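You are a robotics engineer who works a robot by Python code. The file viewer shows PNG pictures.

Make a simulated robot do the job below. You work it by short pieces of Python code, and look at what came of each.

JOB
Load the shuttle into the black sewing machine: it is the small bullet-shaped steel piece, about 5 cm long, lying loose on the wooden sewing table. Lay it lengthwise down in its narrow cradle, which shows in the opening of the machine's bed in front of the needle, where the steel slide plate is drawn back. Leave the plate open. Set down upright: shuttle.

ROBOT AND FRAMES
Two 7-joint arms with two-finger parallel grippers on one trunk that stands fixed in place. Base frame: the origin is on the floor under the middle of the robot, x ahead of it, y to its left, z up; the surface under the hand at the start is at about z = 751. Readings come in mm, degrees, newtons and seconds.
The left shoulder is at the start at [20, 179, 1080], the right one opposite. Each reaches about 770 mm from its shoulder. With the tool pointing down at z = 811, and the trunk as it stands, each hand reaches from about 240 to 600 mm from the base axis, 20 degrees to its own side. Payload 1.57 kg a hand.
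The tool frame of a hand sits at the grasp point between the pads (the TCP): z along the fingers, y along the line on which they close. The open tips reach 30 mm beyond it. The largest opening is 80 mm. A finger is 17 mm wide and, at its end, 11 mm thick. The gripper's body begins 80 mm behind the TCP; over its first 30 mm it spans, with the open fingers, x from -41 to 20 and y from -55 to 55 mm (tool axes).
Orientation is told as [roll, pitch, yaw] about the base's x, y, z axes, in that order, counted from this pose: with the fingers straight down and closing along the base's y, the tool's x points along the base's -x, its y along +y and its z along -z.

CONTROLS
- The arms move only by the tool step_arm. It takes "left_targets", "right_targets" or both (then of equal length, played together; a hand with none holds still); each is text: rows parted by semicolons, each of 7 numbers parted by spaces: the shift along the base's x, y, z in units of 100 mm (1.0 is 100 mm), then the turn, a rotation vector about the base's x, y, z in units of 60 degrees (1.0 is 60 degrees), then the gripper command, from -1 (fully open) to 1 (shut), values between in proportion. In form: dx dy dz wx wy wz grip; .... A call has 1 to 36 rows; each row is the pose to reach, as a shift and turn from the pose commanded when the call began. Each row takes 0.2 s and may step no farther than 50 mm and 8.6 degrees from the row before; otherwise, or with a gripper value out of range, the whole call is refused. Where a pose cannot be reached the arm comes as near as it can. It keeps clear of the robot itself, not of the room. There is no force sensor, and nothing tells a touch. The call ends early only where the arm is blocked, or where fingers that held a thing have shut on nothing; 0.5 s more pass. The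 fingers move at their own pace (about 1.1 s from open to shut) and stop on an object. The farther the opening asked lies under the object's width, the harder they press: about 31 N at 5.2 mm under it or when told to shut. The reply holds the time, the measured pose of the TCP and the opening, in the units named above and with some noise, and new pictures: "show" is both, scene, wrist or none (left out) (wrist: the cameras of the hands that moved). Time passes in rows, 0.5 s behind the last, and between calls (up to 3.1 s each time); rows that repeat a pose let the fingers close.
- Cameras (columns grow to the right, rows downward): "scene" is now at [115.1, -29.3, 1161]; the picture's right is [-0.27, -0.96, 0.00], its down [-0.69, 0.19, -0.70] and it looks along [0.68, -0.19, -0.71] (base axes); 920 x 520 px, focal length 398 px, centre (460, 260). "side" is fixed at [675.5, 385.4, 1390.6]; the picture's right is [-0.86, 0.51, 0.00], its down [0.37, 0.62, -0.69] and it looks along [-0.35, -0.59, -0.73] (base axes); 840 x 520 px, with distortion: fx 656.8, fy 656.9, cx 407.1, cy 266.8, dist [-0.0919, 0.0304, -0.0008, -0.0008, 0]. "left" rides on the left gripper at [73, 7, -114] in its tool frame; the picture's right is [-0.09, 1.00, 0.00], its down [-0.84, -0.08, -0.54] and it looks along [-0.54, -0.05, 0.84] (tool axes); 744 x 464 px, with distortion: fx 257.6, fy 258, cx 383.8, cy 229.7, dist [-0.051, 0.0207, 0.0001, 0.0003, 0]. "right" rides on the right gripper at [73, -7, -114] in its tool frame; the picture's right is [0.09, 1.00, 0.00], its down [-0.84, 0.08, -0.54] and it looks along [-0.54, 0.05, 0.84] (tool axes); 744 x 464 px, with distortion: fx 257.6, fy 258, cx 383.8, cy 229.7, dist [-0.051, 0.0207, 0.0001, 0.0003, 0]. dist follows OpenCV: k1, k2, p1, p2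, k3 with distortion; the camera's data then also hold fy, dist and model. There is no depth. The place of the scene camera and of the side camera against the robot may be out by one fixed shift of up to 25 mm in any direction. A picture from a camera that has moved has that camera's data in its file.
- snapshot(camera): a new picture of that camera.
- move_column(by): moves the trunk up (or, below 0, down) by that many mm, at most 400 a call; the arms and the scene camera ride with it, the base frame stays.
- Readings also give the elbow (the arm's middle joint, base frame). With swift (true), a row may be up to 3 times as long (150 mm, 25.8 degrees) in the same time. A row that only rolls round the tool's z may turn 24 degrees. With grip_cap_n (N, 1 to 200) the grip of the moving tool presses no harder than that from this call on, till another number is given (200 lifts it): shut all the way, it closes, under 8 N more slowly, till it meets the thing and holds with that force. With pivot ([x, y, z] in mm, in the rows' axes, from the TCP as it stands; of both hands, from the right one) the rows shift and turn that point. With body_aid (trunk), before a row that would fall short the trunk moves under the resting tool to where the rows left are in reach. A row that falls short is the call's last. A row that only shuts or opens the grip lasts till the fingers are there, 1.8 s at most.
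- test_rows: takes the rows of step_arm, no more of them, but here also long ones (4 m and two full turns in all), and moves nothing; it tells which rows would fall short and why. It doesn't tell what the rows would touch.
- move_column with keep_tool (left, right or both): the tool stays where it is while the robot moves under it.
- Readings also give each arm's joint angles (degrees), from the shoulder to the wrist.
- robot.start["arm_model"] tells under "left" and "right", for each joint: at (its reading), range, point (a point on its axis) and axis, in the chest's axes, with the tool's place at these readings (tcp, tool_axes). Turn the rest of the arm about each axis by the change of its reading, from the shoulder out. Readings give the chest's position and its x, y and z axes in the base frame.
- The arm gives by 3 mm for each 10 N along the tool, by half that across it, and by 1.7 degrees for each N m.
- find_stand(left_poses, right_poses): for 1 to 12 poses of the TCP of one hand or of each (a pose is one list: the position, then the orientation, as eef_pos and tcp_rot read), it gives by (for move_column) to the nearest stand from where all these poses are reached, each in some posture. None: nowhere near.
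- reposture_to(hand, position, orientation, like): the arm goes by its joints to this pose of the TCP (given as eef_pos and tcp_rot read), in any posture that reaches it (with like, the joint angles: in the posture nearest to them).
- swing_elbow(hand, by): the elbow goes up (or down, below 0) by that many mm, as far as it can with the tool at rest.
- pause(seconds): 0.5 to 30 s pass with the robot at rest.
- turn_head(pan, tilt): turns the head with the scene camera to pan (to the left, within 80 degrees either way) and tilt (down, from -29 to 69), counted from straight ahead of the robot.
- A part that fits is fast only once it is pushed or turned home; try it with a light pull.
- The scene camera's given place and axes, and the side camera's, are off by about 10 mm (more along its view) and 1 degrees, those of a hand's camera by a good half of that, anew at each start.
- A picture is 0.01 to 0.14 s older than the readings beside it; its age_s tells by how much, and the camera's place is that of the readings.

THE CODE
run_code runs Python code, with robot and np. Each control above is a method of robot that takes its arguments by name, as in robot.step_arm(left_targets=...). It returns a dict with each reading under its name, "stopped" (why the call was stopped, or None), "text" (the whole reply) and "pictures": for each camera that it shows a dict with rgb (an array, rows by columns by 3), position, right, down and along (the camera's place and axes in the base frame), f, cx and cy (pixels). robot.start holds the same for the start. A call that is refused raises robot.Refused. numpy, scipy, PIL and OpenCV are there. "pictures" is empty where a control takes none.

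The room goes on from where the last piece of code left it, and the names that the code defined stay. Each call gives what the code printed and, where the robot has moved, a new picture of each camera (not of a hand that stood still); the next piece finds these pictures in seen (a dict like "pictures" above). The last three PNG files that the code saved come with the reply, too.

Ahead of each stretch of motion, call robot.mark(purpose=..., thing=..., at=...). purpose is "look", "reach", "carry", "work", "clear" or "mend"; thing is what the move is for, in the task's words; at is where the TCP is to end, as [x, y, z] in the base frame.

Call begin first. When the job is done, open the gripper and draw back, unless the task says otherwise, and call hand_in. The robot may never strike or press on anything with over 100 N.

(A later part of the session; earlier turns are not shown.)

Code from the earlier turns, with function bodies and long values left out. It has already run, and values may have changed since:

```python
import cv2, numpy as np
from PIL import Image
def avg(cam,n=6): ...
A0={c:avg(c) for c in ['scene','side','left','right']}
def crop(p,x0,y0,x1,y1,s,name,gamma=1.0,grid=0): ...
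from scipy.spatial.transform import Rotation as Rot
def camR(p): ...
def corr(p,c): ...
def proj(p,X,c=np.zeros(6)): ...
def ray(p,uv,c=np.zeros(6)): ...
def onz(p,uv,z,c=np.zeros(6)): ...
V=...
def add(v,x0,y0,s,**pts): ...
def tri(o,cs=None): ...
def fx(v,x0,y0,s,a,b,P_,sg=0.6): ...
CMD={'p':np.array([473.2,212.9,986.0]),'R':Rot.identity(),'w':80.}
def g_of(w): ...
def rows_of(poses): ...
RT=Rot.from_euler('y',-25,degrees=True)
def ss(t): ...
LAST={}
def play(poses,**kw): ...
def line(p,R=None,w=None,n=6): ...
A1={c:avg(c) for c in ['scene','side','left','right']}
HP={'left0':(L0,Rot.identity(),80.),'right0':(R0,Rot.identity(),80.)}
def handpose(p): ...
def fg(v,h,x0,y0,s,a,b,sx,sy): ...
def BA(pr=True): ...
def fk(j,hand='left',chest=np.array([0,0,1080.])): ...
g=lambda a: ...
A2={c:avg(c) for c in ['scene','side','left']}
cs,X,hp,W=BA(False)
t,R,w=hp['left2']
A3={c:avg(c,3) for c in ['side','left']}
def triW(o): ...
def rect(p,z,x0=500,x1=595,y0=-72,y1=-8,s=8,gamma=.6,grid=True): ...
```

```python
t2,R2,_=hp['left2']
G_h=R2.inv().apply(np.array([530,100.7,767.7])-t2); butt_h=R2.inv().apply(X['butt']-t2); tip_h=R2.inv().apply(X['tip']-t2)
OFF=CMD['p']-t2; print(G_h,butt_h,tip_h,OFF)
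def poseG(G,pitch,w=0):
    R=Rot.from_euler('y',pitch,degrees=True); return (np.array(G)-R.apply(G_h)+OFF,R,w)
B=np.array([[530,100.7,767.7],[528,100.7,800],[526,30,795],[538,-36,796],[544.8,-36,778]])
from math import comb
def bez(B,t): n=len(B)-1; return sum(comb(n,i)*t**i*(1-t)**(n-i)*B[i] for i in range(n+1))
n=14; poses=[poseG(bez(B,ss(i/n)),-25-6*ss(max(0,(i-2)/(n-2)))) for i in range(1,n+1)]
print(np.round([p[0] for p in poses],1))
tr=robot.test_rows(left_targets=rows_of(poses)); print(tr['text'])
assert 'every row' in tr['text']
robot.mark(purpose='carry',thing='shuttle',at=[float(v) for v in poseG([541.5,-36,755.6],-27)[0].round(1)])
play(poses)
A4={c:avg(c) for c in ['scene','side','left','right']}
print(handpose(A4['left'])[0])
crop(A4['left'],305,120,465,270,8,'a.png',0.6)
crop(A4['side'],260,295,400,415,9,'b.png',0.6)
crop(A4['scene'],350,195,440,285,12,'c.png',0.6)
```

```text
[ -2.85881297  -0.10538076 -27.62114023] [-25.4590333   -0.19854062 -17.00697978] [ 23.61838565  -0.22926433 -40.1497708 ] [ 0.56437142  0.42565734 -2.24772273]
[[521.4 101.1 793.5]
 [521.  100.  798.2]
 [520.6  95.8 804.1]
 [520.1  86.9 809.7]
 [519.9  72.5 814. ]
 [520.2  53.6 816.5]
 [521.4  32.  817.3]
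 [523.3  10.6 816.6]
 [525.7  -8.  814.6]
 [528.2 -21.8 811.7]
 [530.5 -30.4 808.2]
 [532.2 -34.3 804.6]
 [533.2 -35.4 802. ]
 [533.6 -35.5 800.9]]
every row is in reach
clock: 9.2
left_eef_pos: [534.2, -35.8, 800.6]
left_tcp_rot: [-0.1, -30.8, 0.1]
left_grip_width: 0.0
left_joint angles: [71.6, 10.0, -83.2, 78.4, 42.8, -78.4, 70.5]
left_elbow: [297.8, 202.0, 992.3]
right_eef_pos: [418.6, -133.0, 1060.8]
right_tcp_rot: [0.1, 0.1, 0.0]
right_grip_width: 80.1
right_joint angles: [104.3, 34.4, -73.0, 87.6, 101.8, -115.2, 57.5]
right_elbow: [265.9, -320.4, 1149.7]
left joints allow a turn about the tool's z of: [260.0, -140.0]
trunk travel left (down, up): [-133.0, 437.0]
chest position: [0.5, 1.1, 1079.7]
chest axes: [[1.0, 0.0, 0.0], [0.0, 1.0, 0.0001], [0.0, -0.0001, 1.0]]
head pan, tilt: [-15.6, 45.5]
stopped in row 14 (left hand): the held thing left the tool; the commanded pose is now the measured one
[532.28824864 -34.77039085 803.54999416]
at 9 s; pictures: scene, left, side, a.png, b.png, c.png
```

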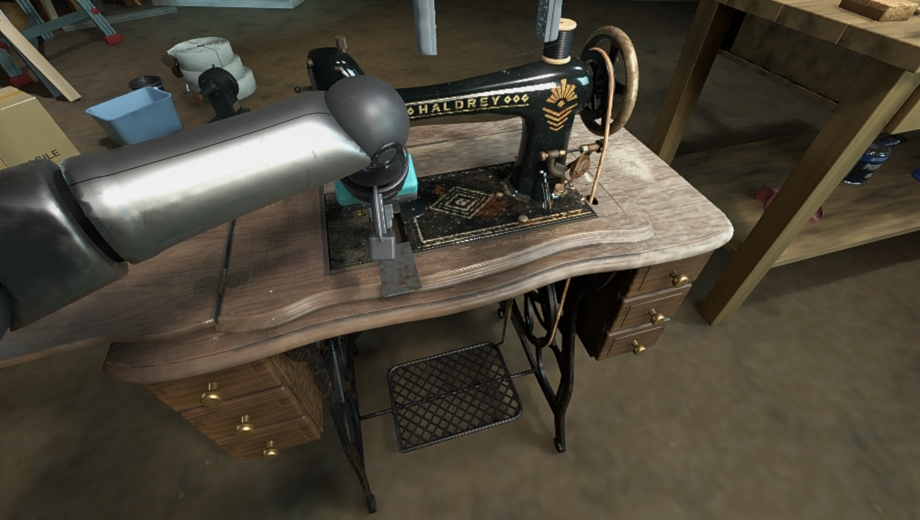

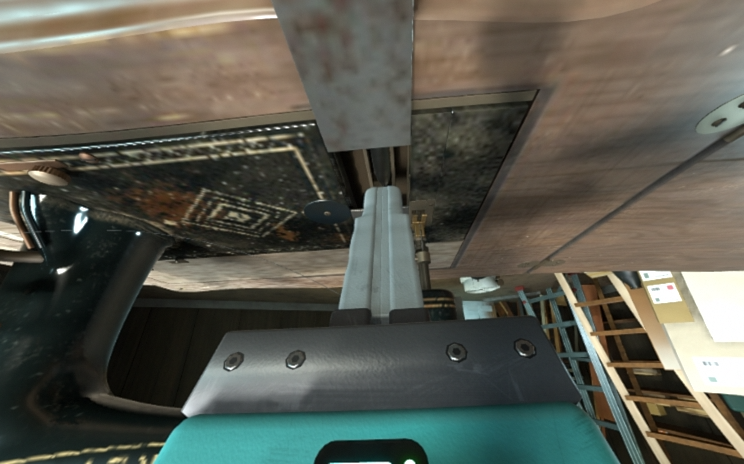

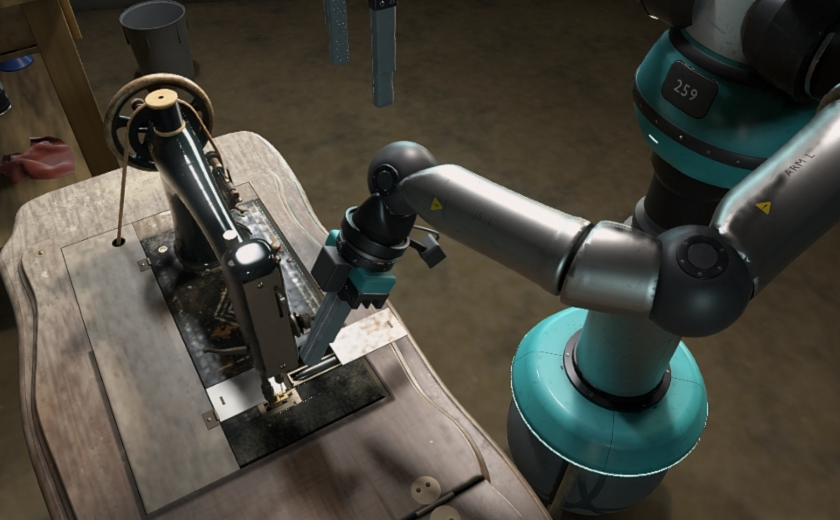

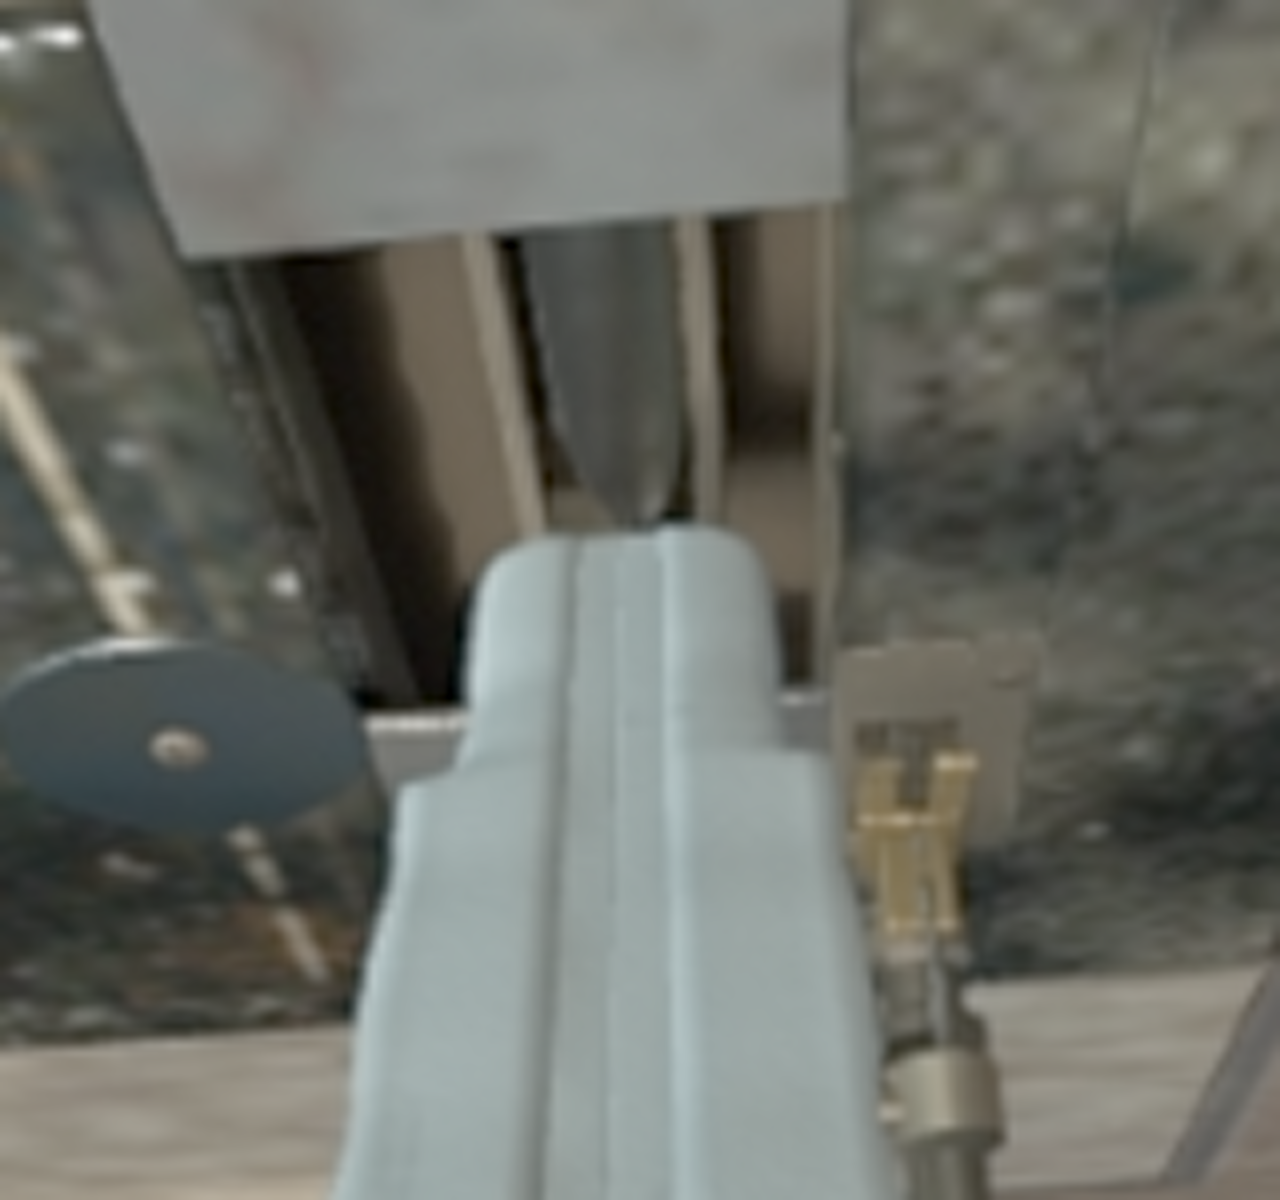

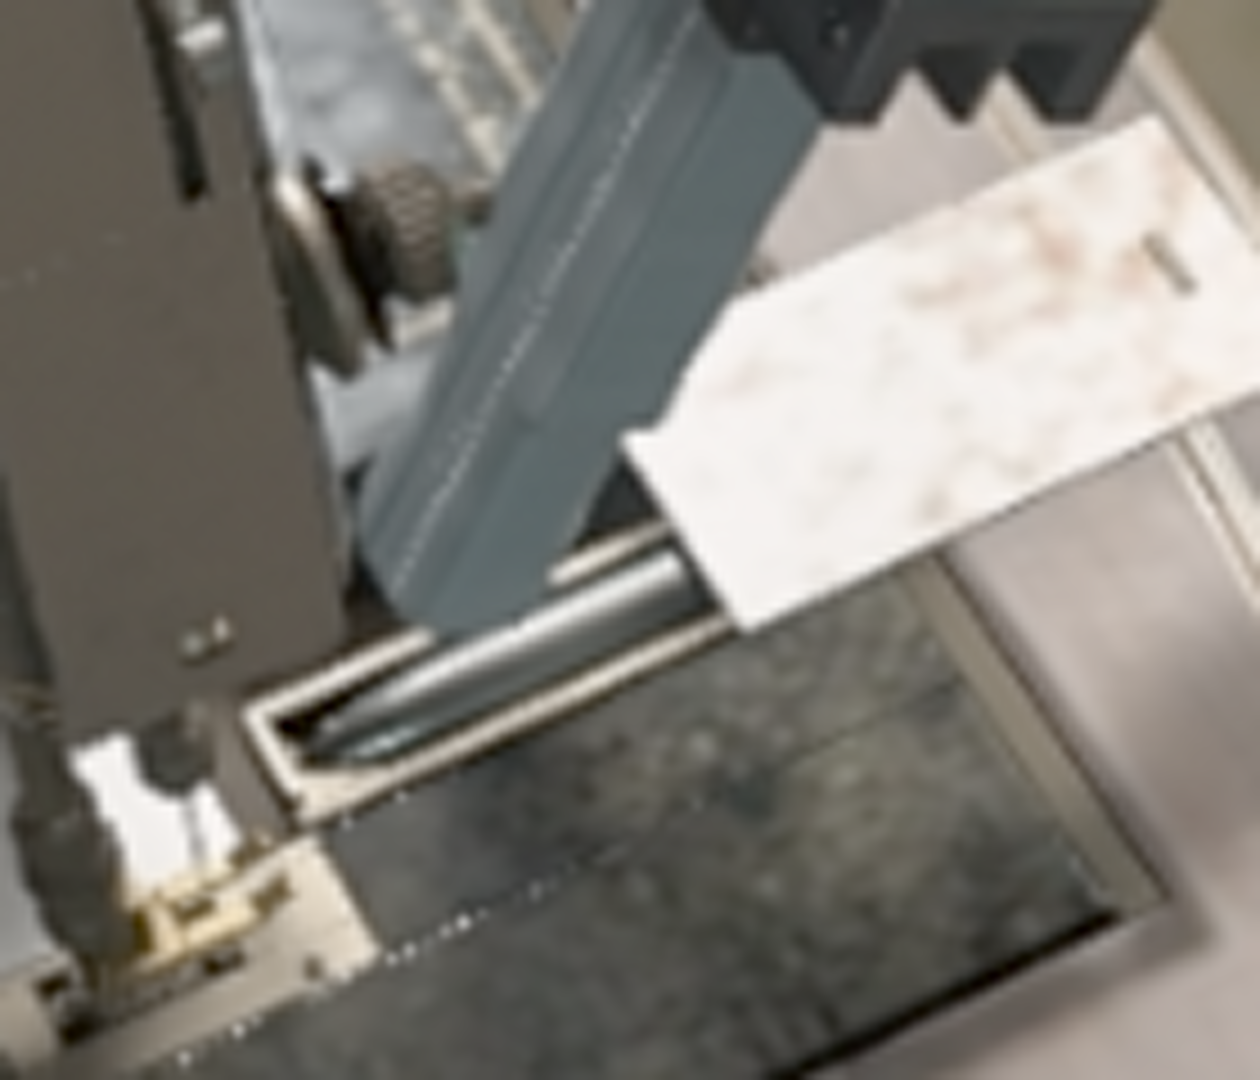

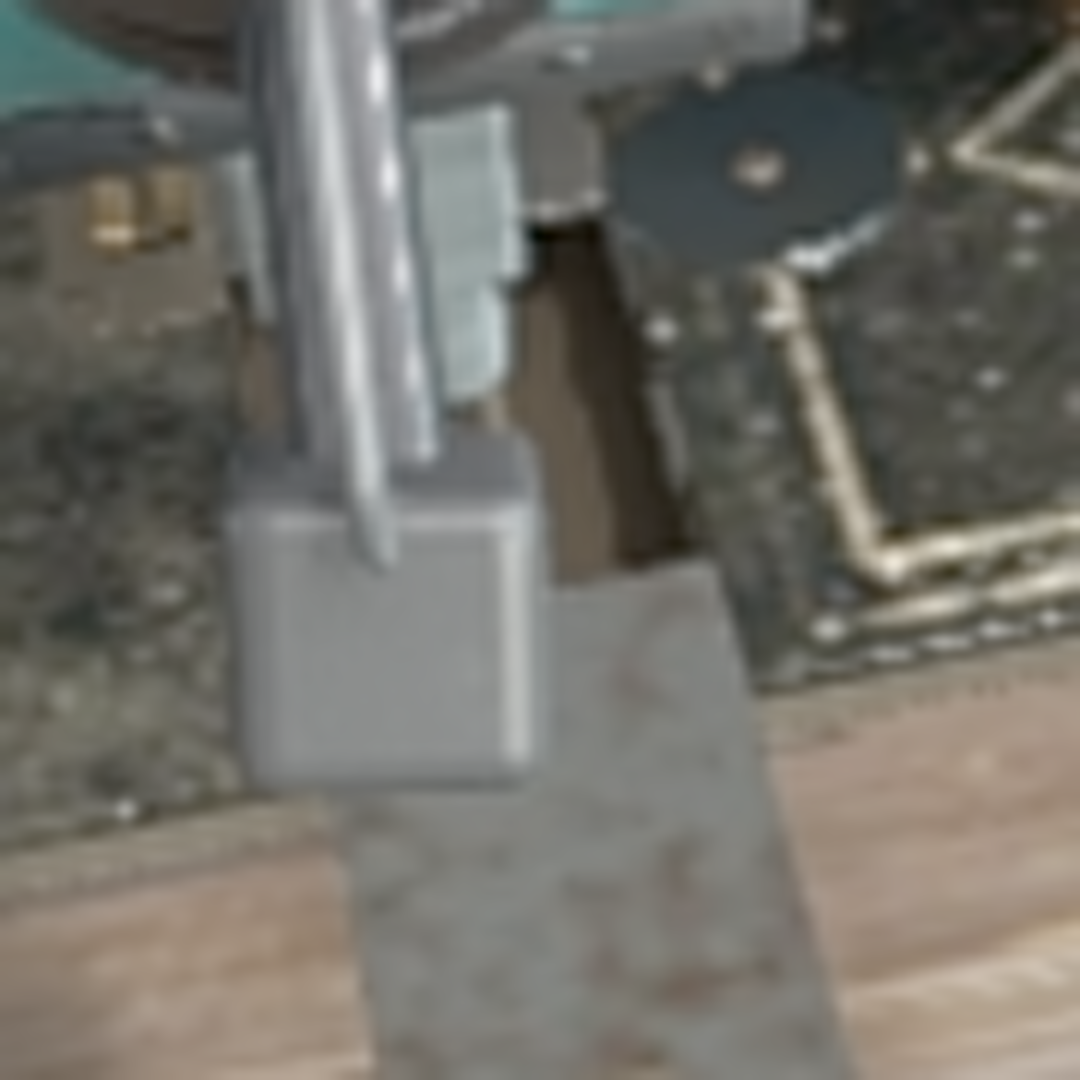

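```python
r=LAST['r']; CMD.update(p=np.array(r['left_eef_pos'],float),R=Rot.from_euler('xyz',r['left_tcp_rot'],degrees=True),w=0)
A4={c:avg(c,24) for c in ['side','left']}
V['left4']=('left',A4['left']); HP['left4']=(*handpose(A4['left']),0.)
add('left4',305,120,8,BR=(186,261),BL=(845,201),disc=(178,747),tipN=(638,545))
add('side0',260,295,9,tipN=(283,750))
cs,X,hp,W=BA(False)
for n in ['speck','butt','tip','BL','BR','cFR','tipN']: print(n,X[n].round(1))
print(hp['left4'][0])
sN=dict(W['side0']); sN['rgb']=A4['side']['rgb']
Image.fromarray(np.hstack([rect(sN,751),rect(W['left4'],751),rect(W['side0'],767.7,488,583,65,129)])).save('a.png')
def st(p,x0,y0,x1,y1,s,lo,hi):
    a=cv2.resize(np.asarray(p['rgb'],np.float32)[y0:y1,x0:x1],None,fx=s,fy=s,interpolation=cv2.INTER_CUBIC)
    return np.clip((a-lo)/(hi-lo)*255,0,255).astype(np.uint8)
Image.fromarray(np.hstack([st(A1['left'],366,125,398,197,12,10,110),st(A2['left'],366,155,398,227,12,10,110),st(A3['left'],366,155,398,227,12,10,110),st(A4['left'],366,125,398,197,12,10,80)])).save('b.png')
Image.fromarray(np.vstack([st(A0['side'],352,430,414,472,16,10,160),st(A4['side'],285,347,347,389,16,10,160)])).save('c.png')
```

```text
speck [481.1 112.8 761.7]
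butt [505.1 100.7 768. ]
tip [559.3 100.6 767.7]
BL [516.4 -16.9 763.9]
BR [517.3 -63.5 763.5]
cFR [575.3 -44.7 754.5]
tipN [571.9 -35.2 752.7]
[532.19606685 -34.8834585  803.37132974]
at 9 s; pictures: a.png, b.png, c.png
```

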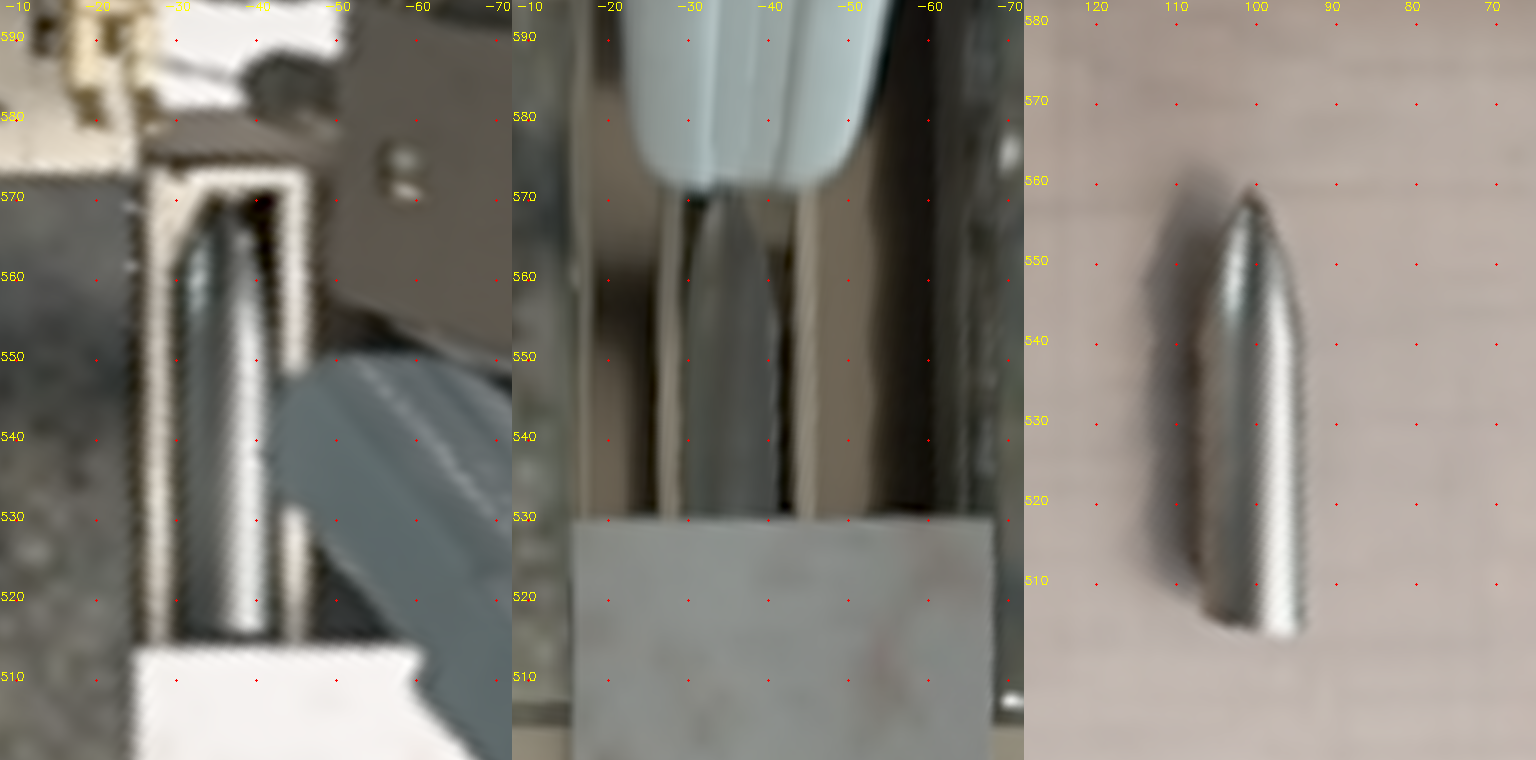

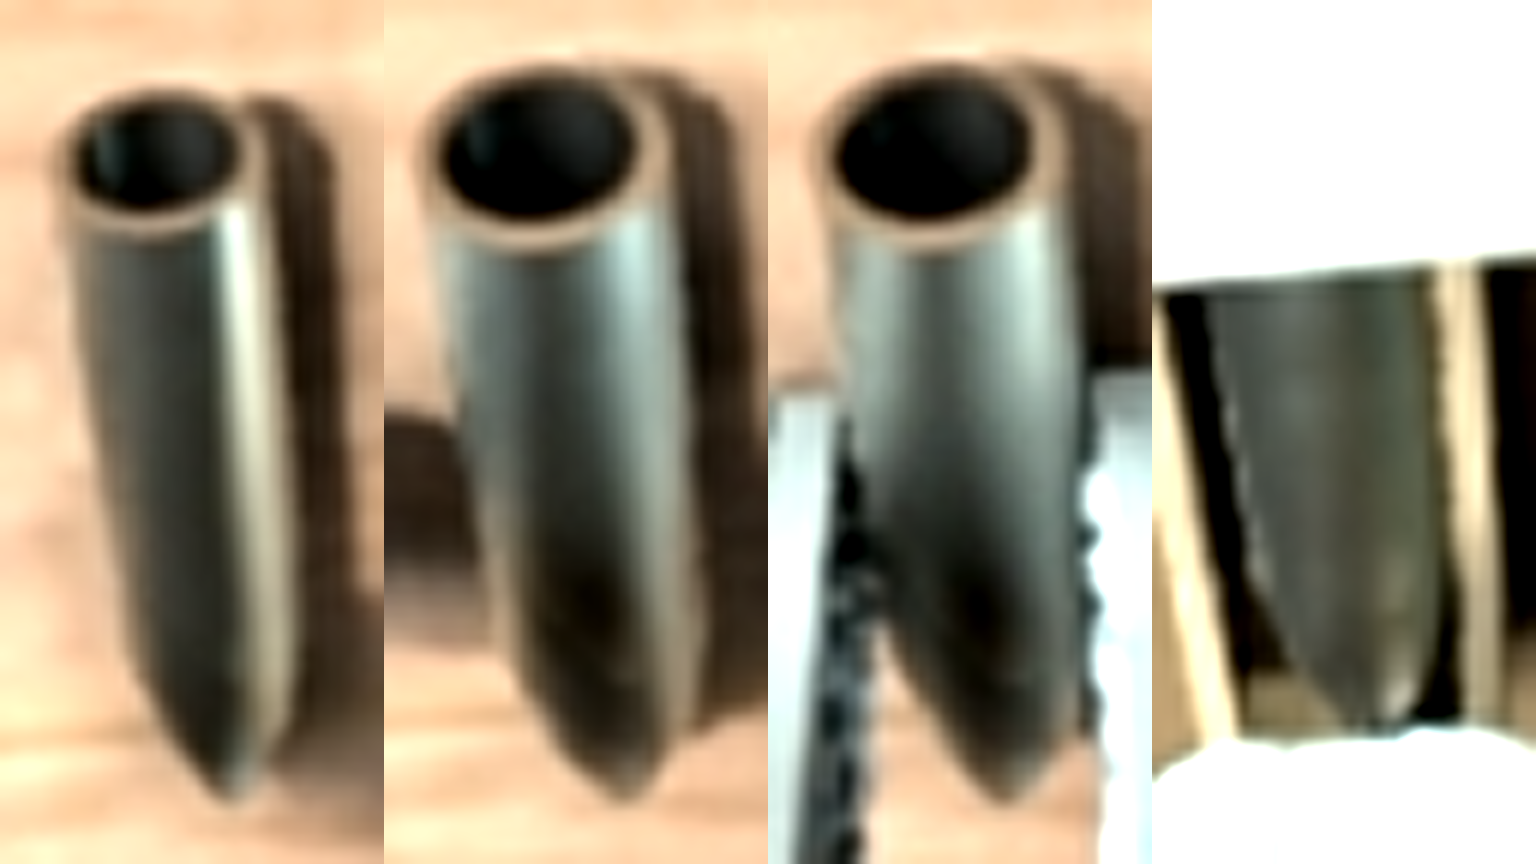

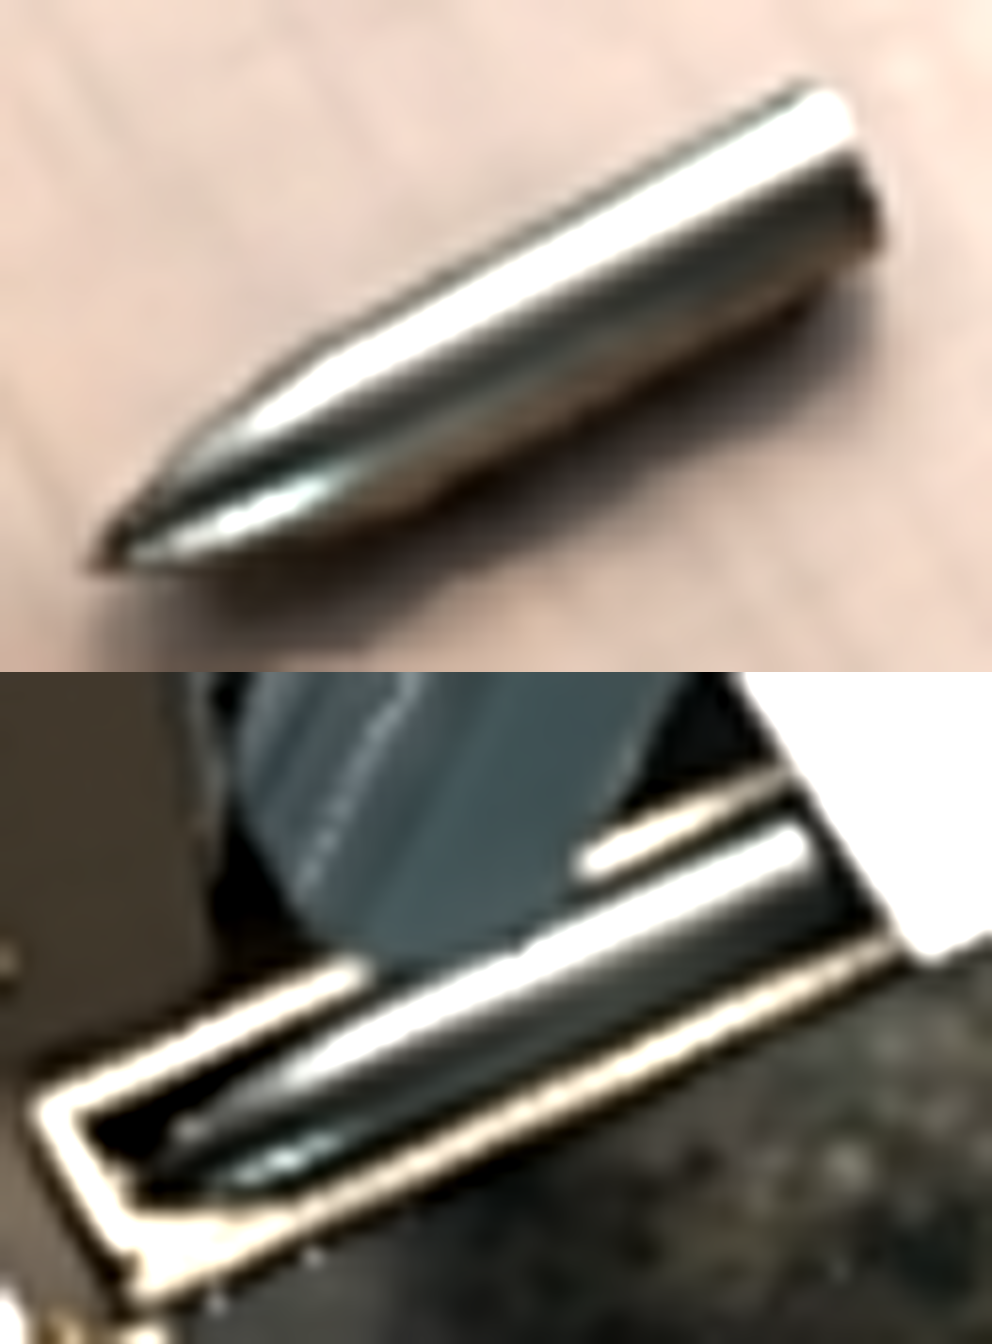

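```python
def samp(p,Pts):
    uv=proj(p,Pts.reshape(-1,3))-0.5; sh=Pts.shape[:2]
    return cv2.remap(np.asarray(p['rgb'],np.float32),uv[:,0].reshape(sh).astype(np.float32),uv[:,1].reshape(sh).astype(np.float32),cv2.INTER_CUBIC)
out=[]
for v in ['left1','left2']:
    yy,zz=np.meshgrid(np.arange(9,-9,-1/30),np.arange(9,-9,-1/30))
    a=np.clip(samp(W[v],X['butt']+np.stack([0*yy,yy,zz],-1))*2,0,255).astype(np.uint8).copy()
    cv2.circle(a,(270,270),int(6.1*30),(255,0,0),1); cv2.circle(a,(270,270),int(4.9*30),(255,0,0),1); out.append(a)
Image.fromarray(np.hstack(out)).save('a.png')
from scipy.ndimage import gaussian_filter1d
def unwrap(p,b):
    th,s=np.meshgrid(np.radians(np.arange(90,-90,-0.8)),np.arange(38,0,-1/14))
    a=samp(p,np.array(b)+np.stack([s,6.05*np.sin(th),6.05*np.cos(th)],-1)).mean(-1)
    l=np.log(np.maximum(a,1)+10); h=l-gaussian_filter1d(l,35,axis=0)
    return np.pad(np.clip(128+h*1500,0,255).astype(np.uint8),((0,0),(0,6)))
bN=[517.3,-35.35,751.2]
Image.fromarray(np.hstack([unwrap(W['left1'],X['butt']),unwrap(W['left2'],X['butt']),unwrap(W['side0'],X['butt']),unwrap(W['scene0'],X['butt']),unwrap(W['left4'],bN),unwrap(sN,bN)])).save('b.png')
for nm,p,z,yc,xs in [('table',W['side0'],767.9,100.7,(510,520,530,538)),('cradle',sN,751.2,-35.35,(522,532,542,550))]:
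    ys=np.arange(yc+1,yc-7,-0.05)
    for x in xs:
        a=samp(p,np.stack([np.full_like(ys,x),ys,np.full_like(ys,z)],-1)[None]).mean(-1)[0]; w_=np.maximum(a-0.7*a.max(),0)
        print(nm,x,round(float((w_*ys).sum()/w_.sum()-yc),2))
```

```text
table 510 -3.5
table 520 -3.56
table 530 -3.65
table 538 -3.69
cradle 522 -3.4
cradle 532 -3.53
cradle 542 -3.6
cradle 550 -3.61
at 9 s; pictures: a.png, b.png
```

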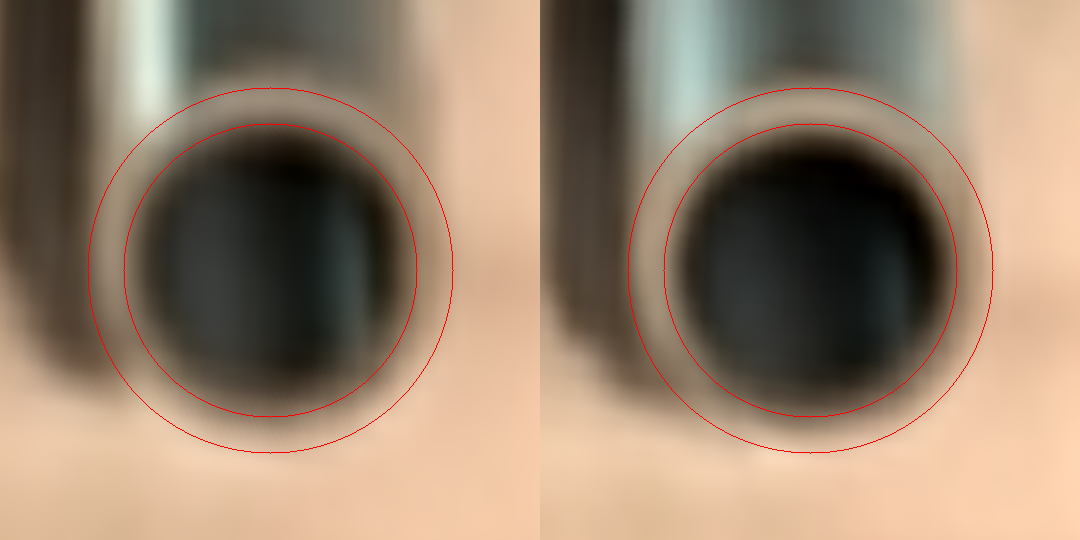

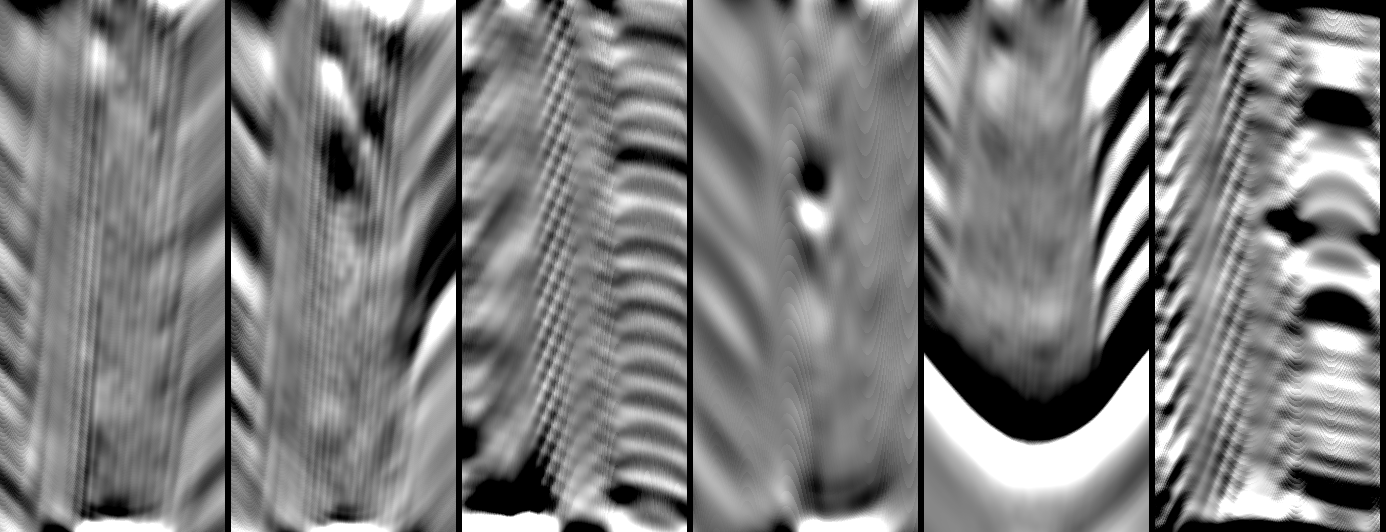

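```python
p0=CMD['p'].copy(); B=np.array([p0,p0+[-30,5,25],[475,40,860],[465,110,885]]); n=10
poses=[(bez(B,ss(i/n)),CMD['R'],80) for i in range(1,n+1)]
tr=robot.test_rows(left_targets=rows_of(poses)); print(tr['text']); assert 'every row' in tr['text']
robot.mark(purpose='clear',thing='shuttle',at=[465,110,885])
play(poses)
A5={c:avg(c) for c in ['scene','side','right','left']}
def wv(v,c): q=dict(W[v]); q['rgb']=A5[c]['rgb']; return q
Image.fromarray(np.hstack([rect(wv(v,c),751.2) for v,c in [('right0','right'),('scene0','scene'),('side0','side')]])).save('a.png')
crop(A5['side'],260,295,420,425,8,'b.png',0.7)
```

```text
every row is in reach
clock: 11.5
left_eef_pos: [462.9, 110.5, 885.1]
left_tcp_rot: [-0.2, -30.8, 0.0]
left_grip_width: 79.7
left_joint angles: [75.1, 42.3, -75.0, 116.4, 53.1, -88.8, 70.0]
left_elbow: [252.1, 357.2, 1023.2]
right_eef_pos: [418.4, -132.9, 1060.8]
right_tcp_rot: [0.1, 0.1, -0.1]
right_grip_width: 80.1
right_joint angles: [104.4, 34.4, -72.9, 87.4, 101.9, -115.3, 57.5]
right_elbow: [267.4, -320.2, 1150.5]
left joints allow a turn about the tool's z of: [270.0, -130.0]
trunk travel left (down, up): [-133.0, 437.0]
chest position: [0.0, 1.3, 1078.5]
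chest axes: [[1.0, 0.0, 0.0001], [0.0, 1.0, -0.0001], [-0.0001, 0.0001, 1.0]]
head pan, tilt: [-15.6, 45.5]
at 12 s; pictures: scene, left, side, a.png, b.png
```

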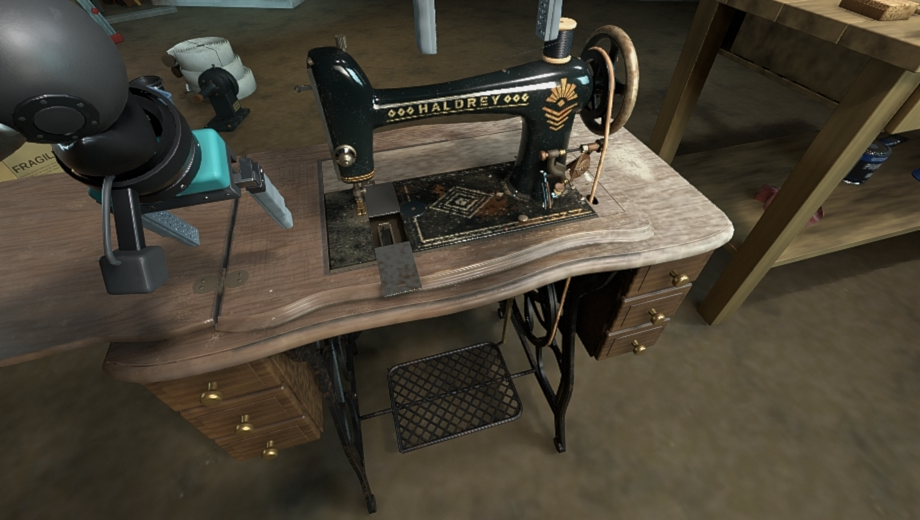

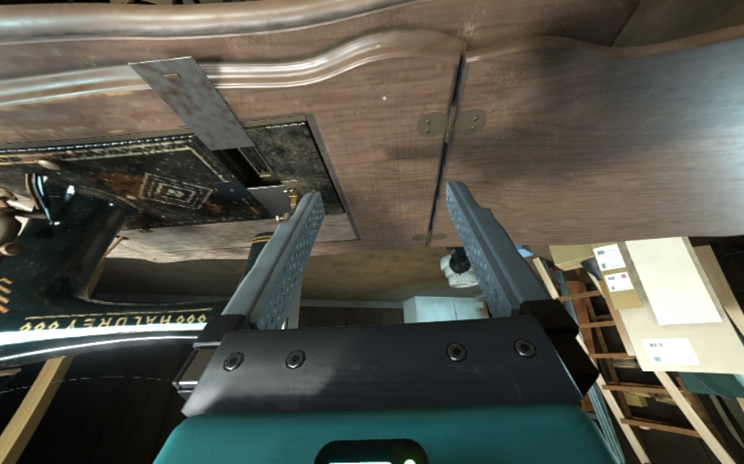

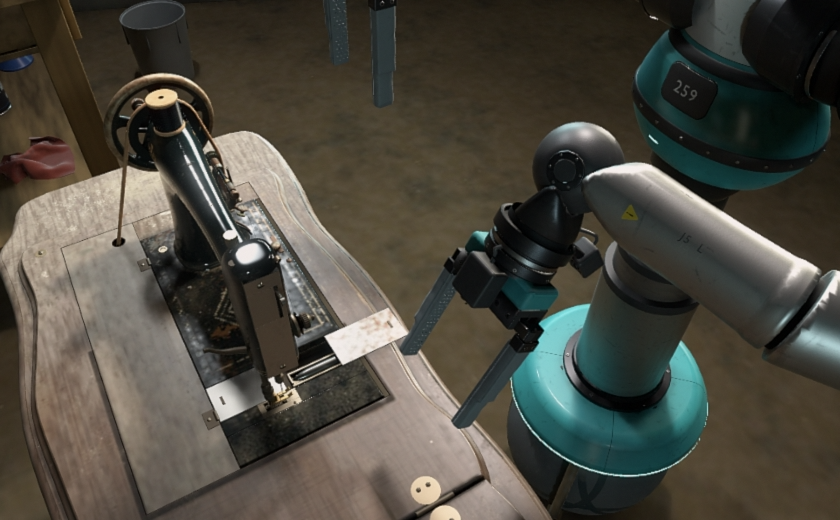

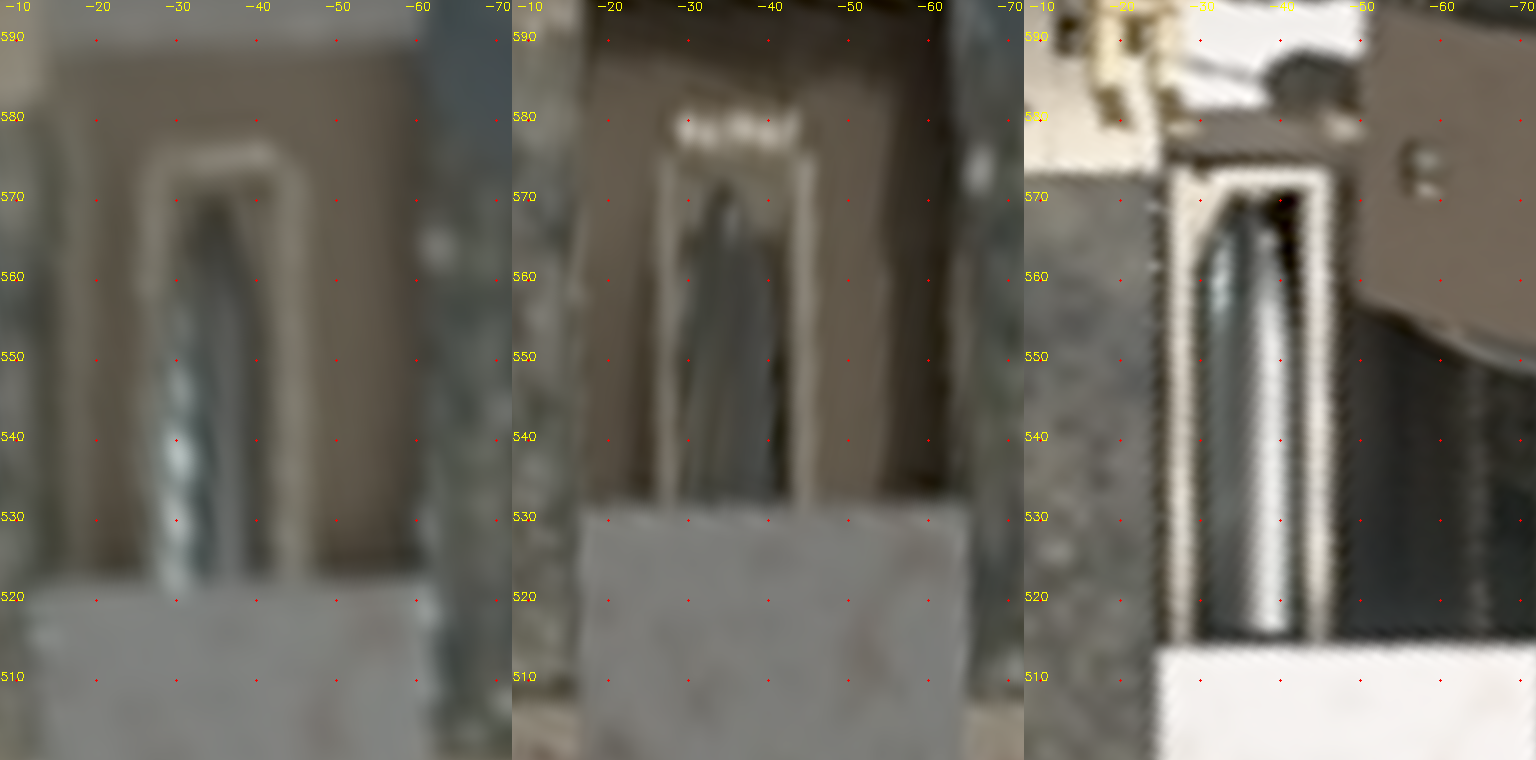

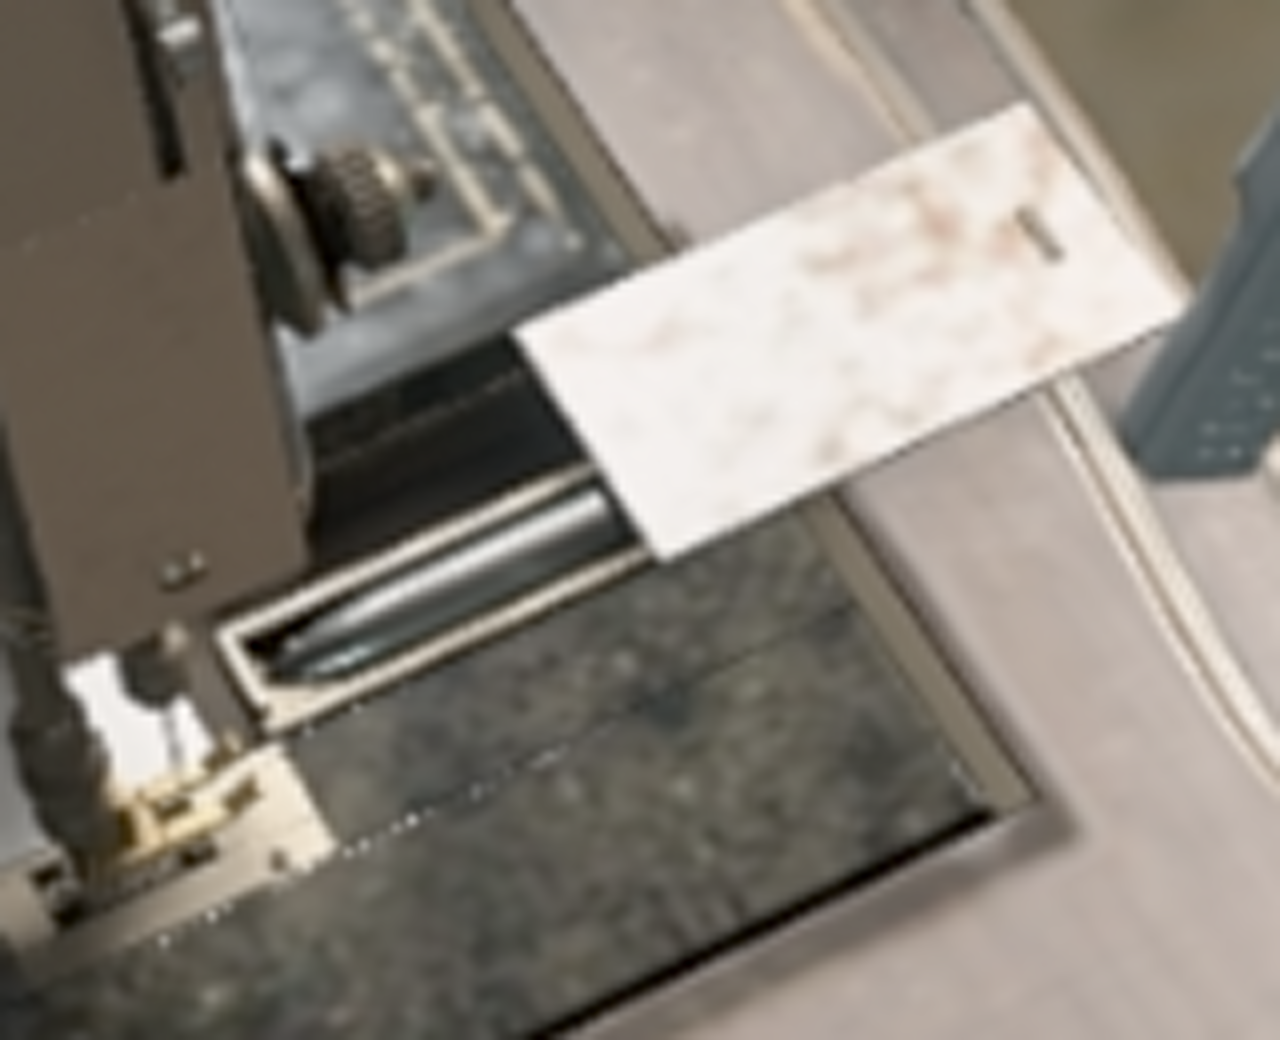

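Request:
hand_in()

```text
Handed in.
```

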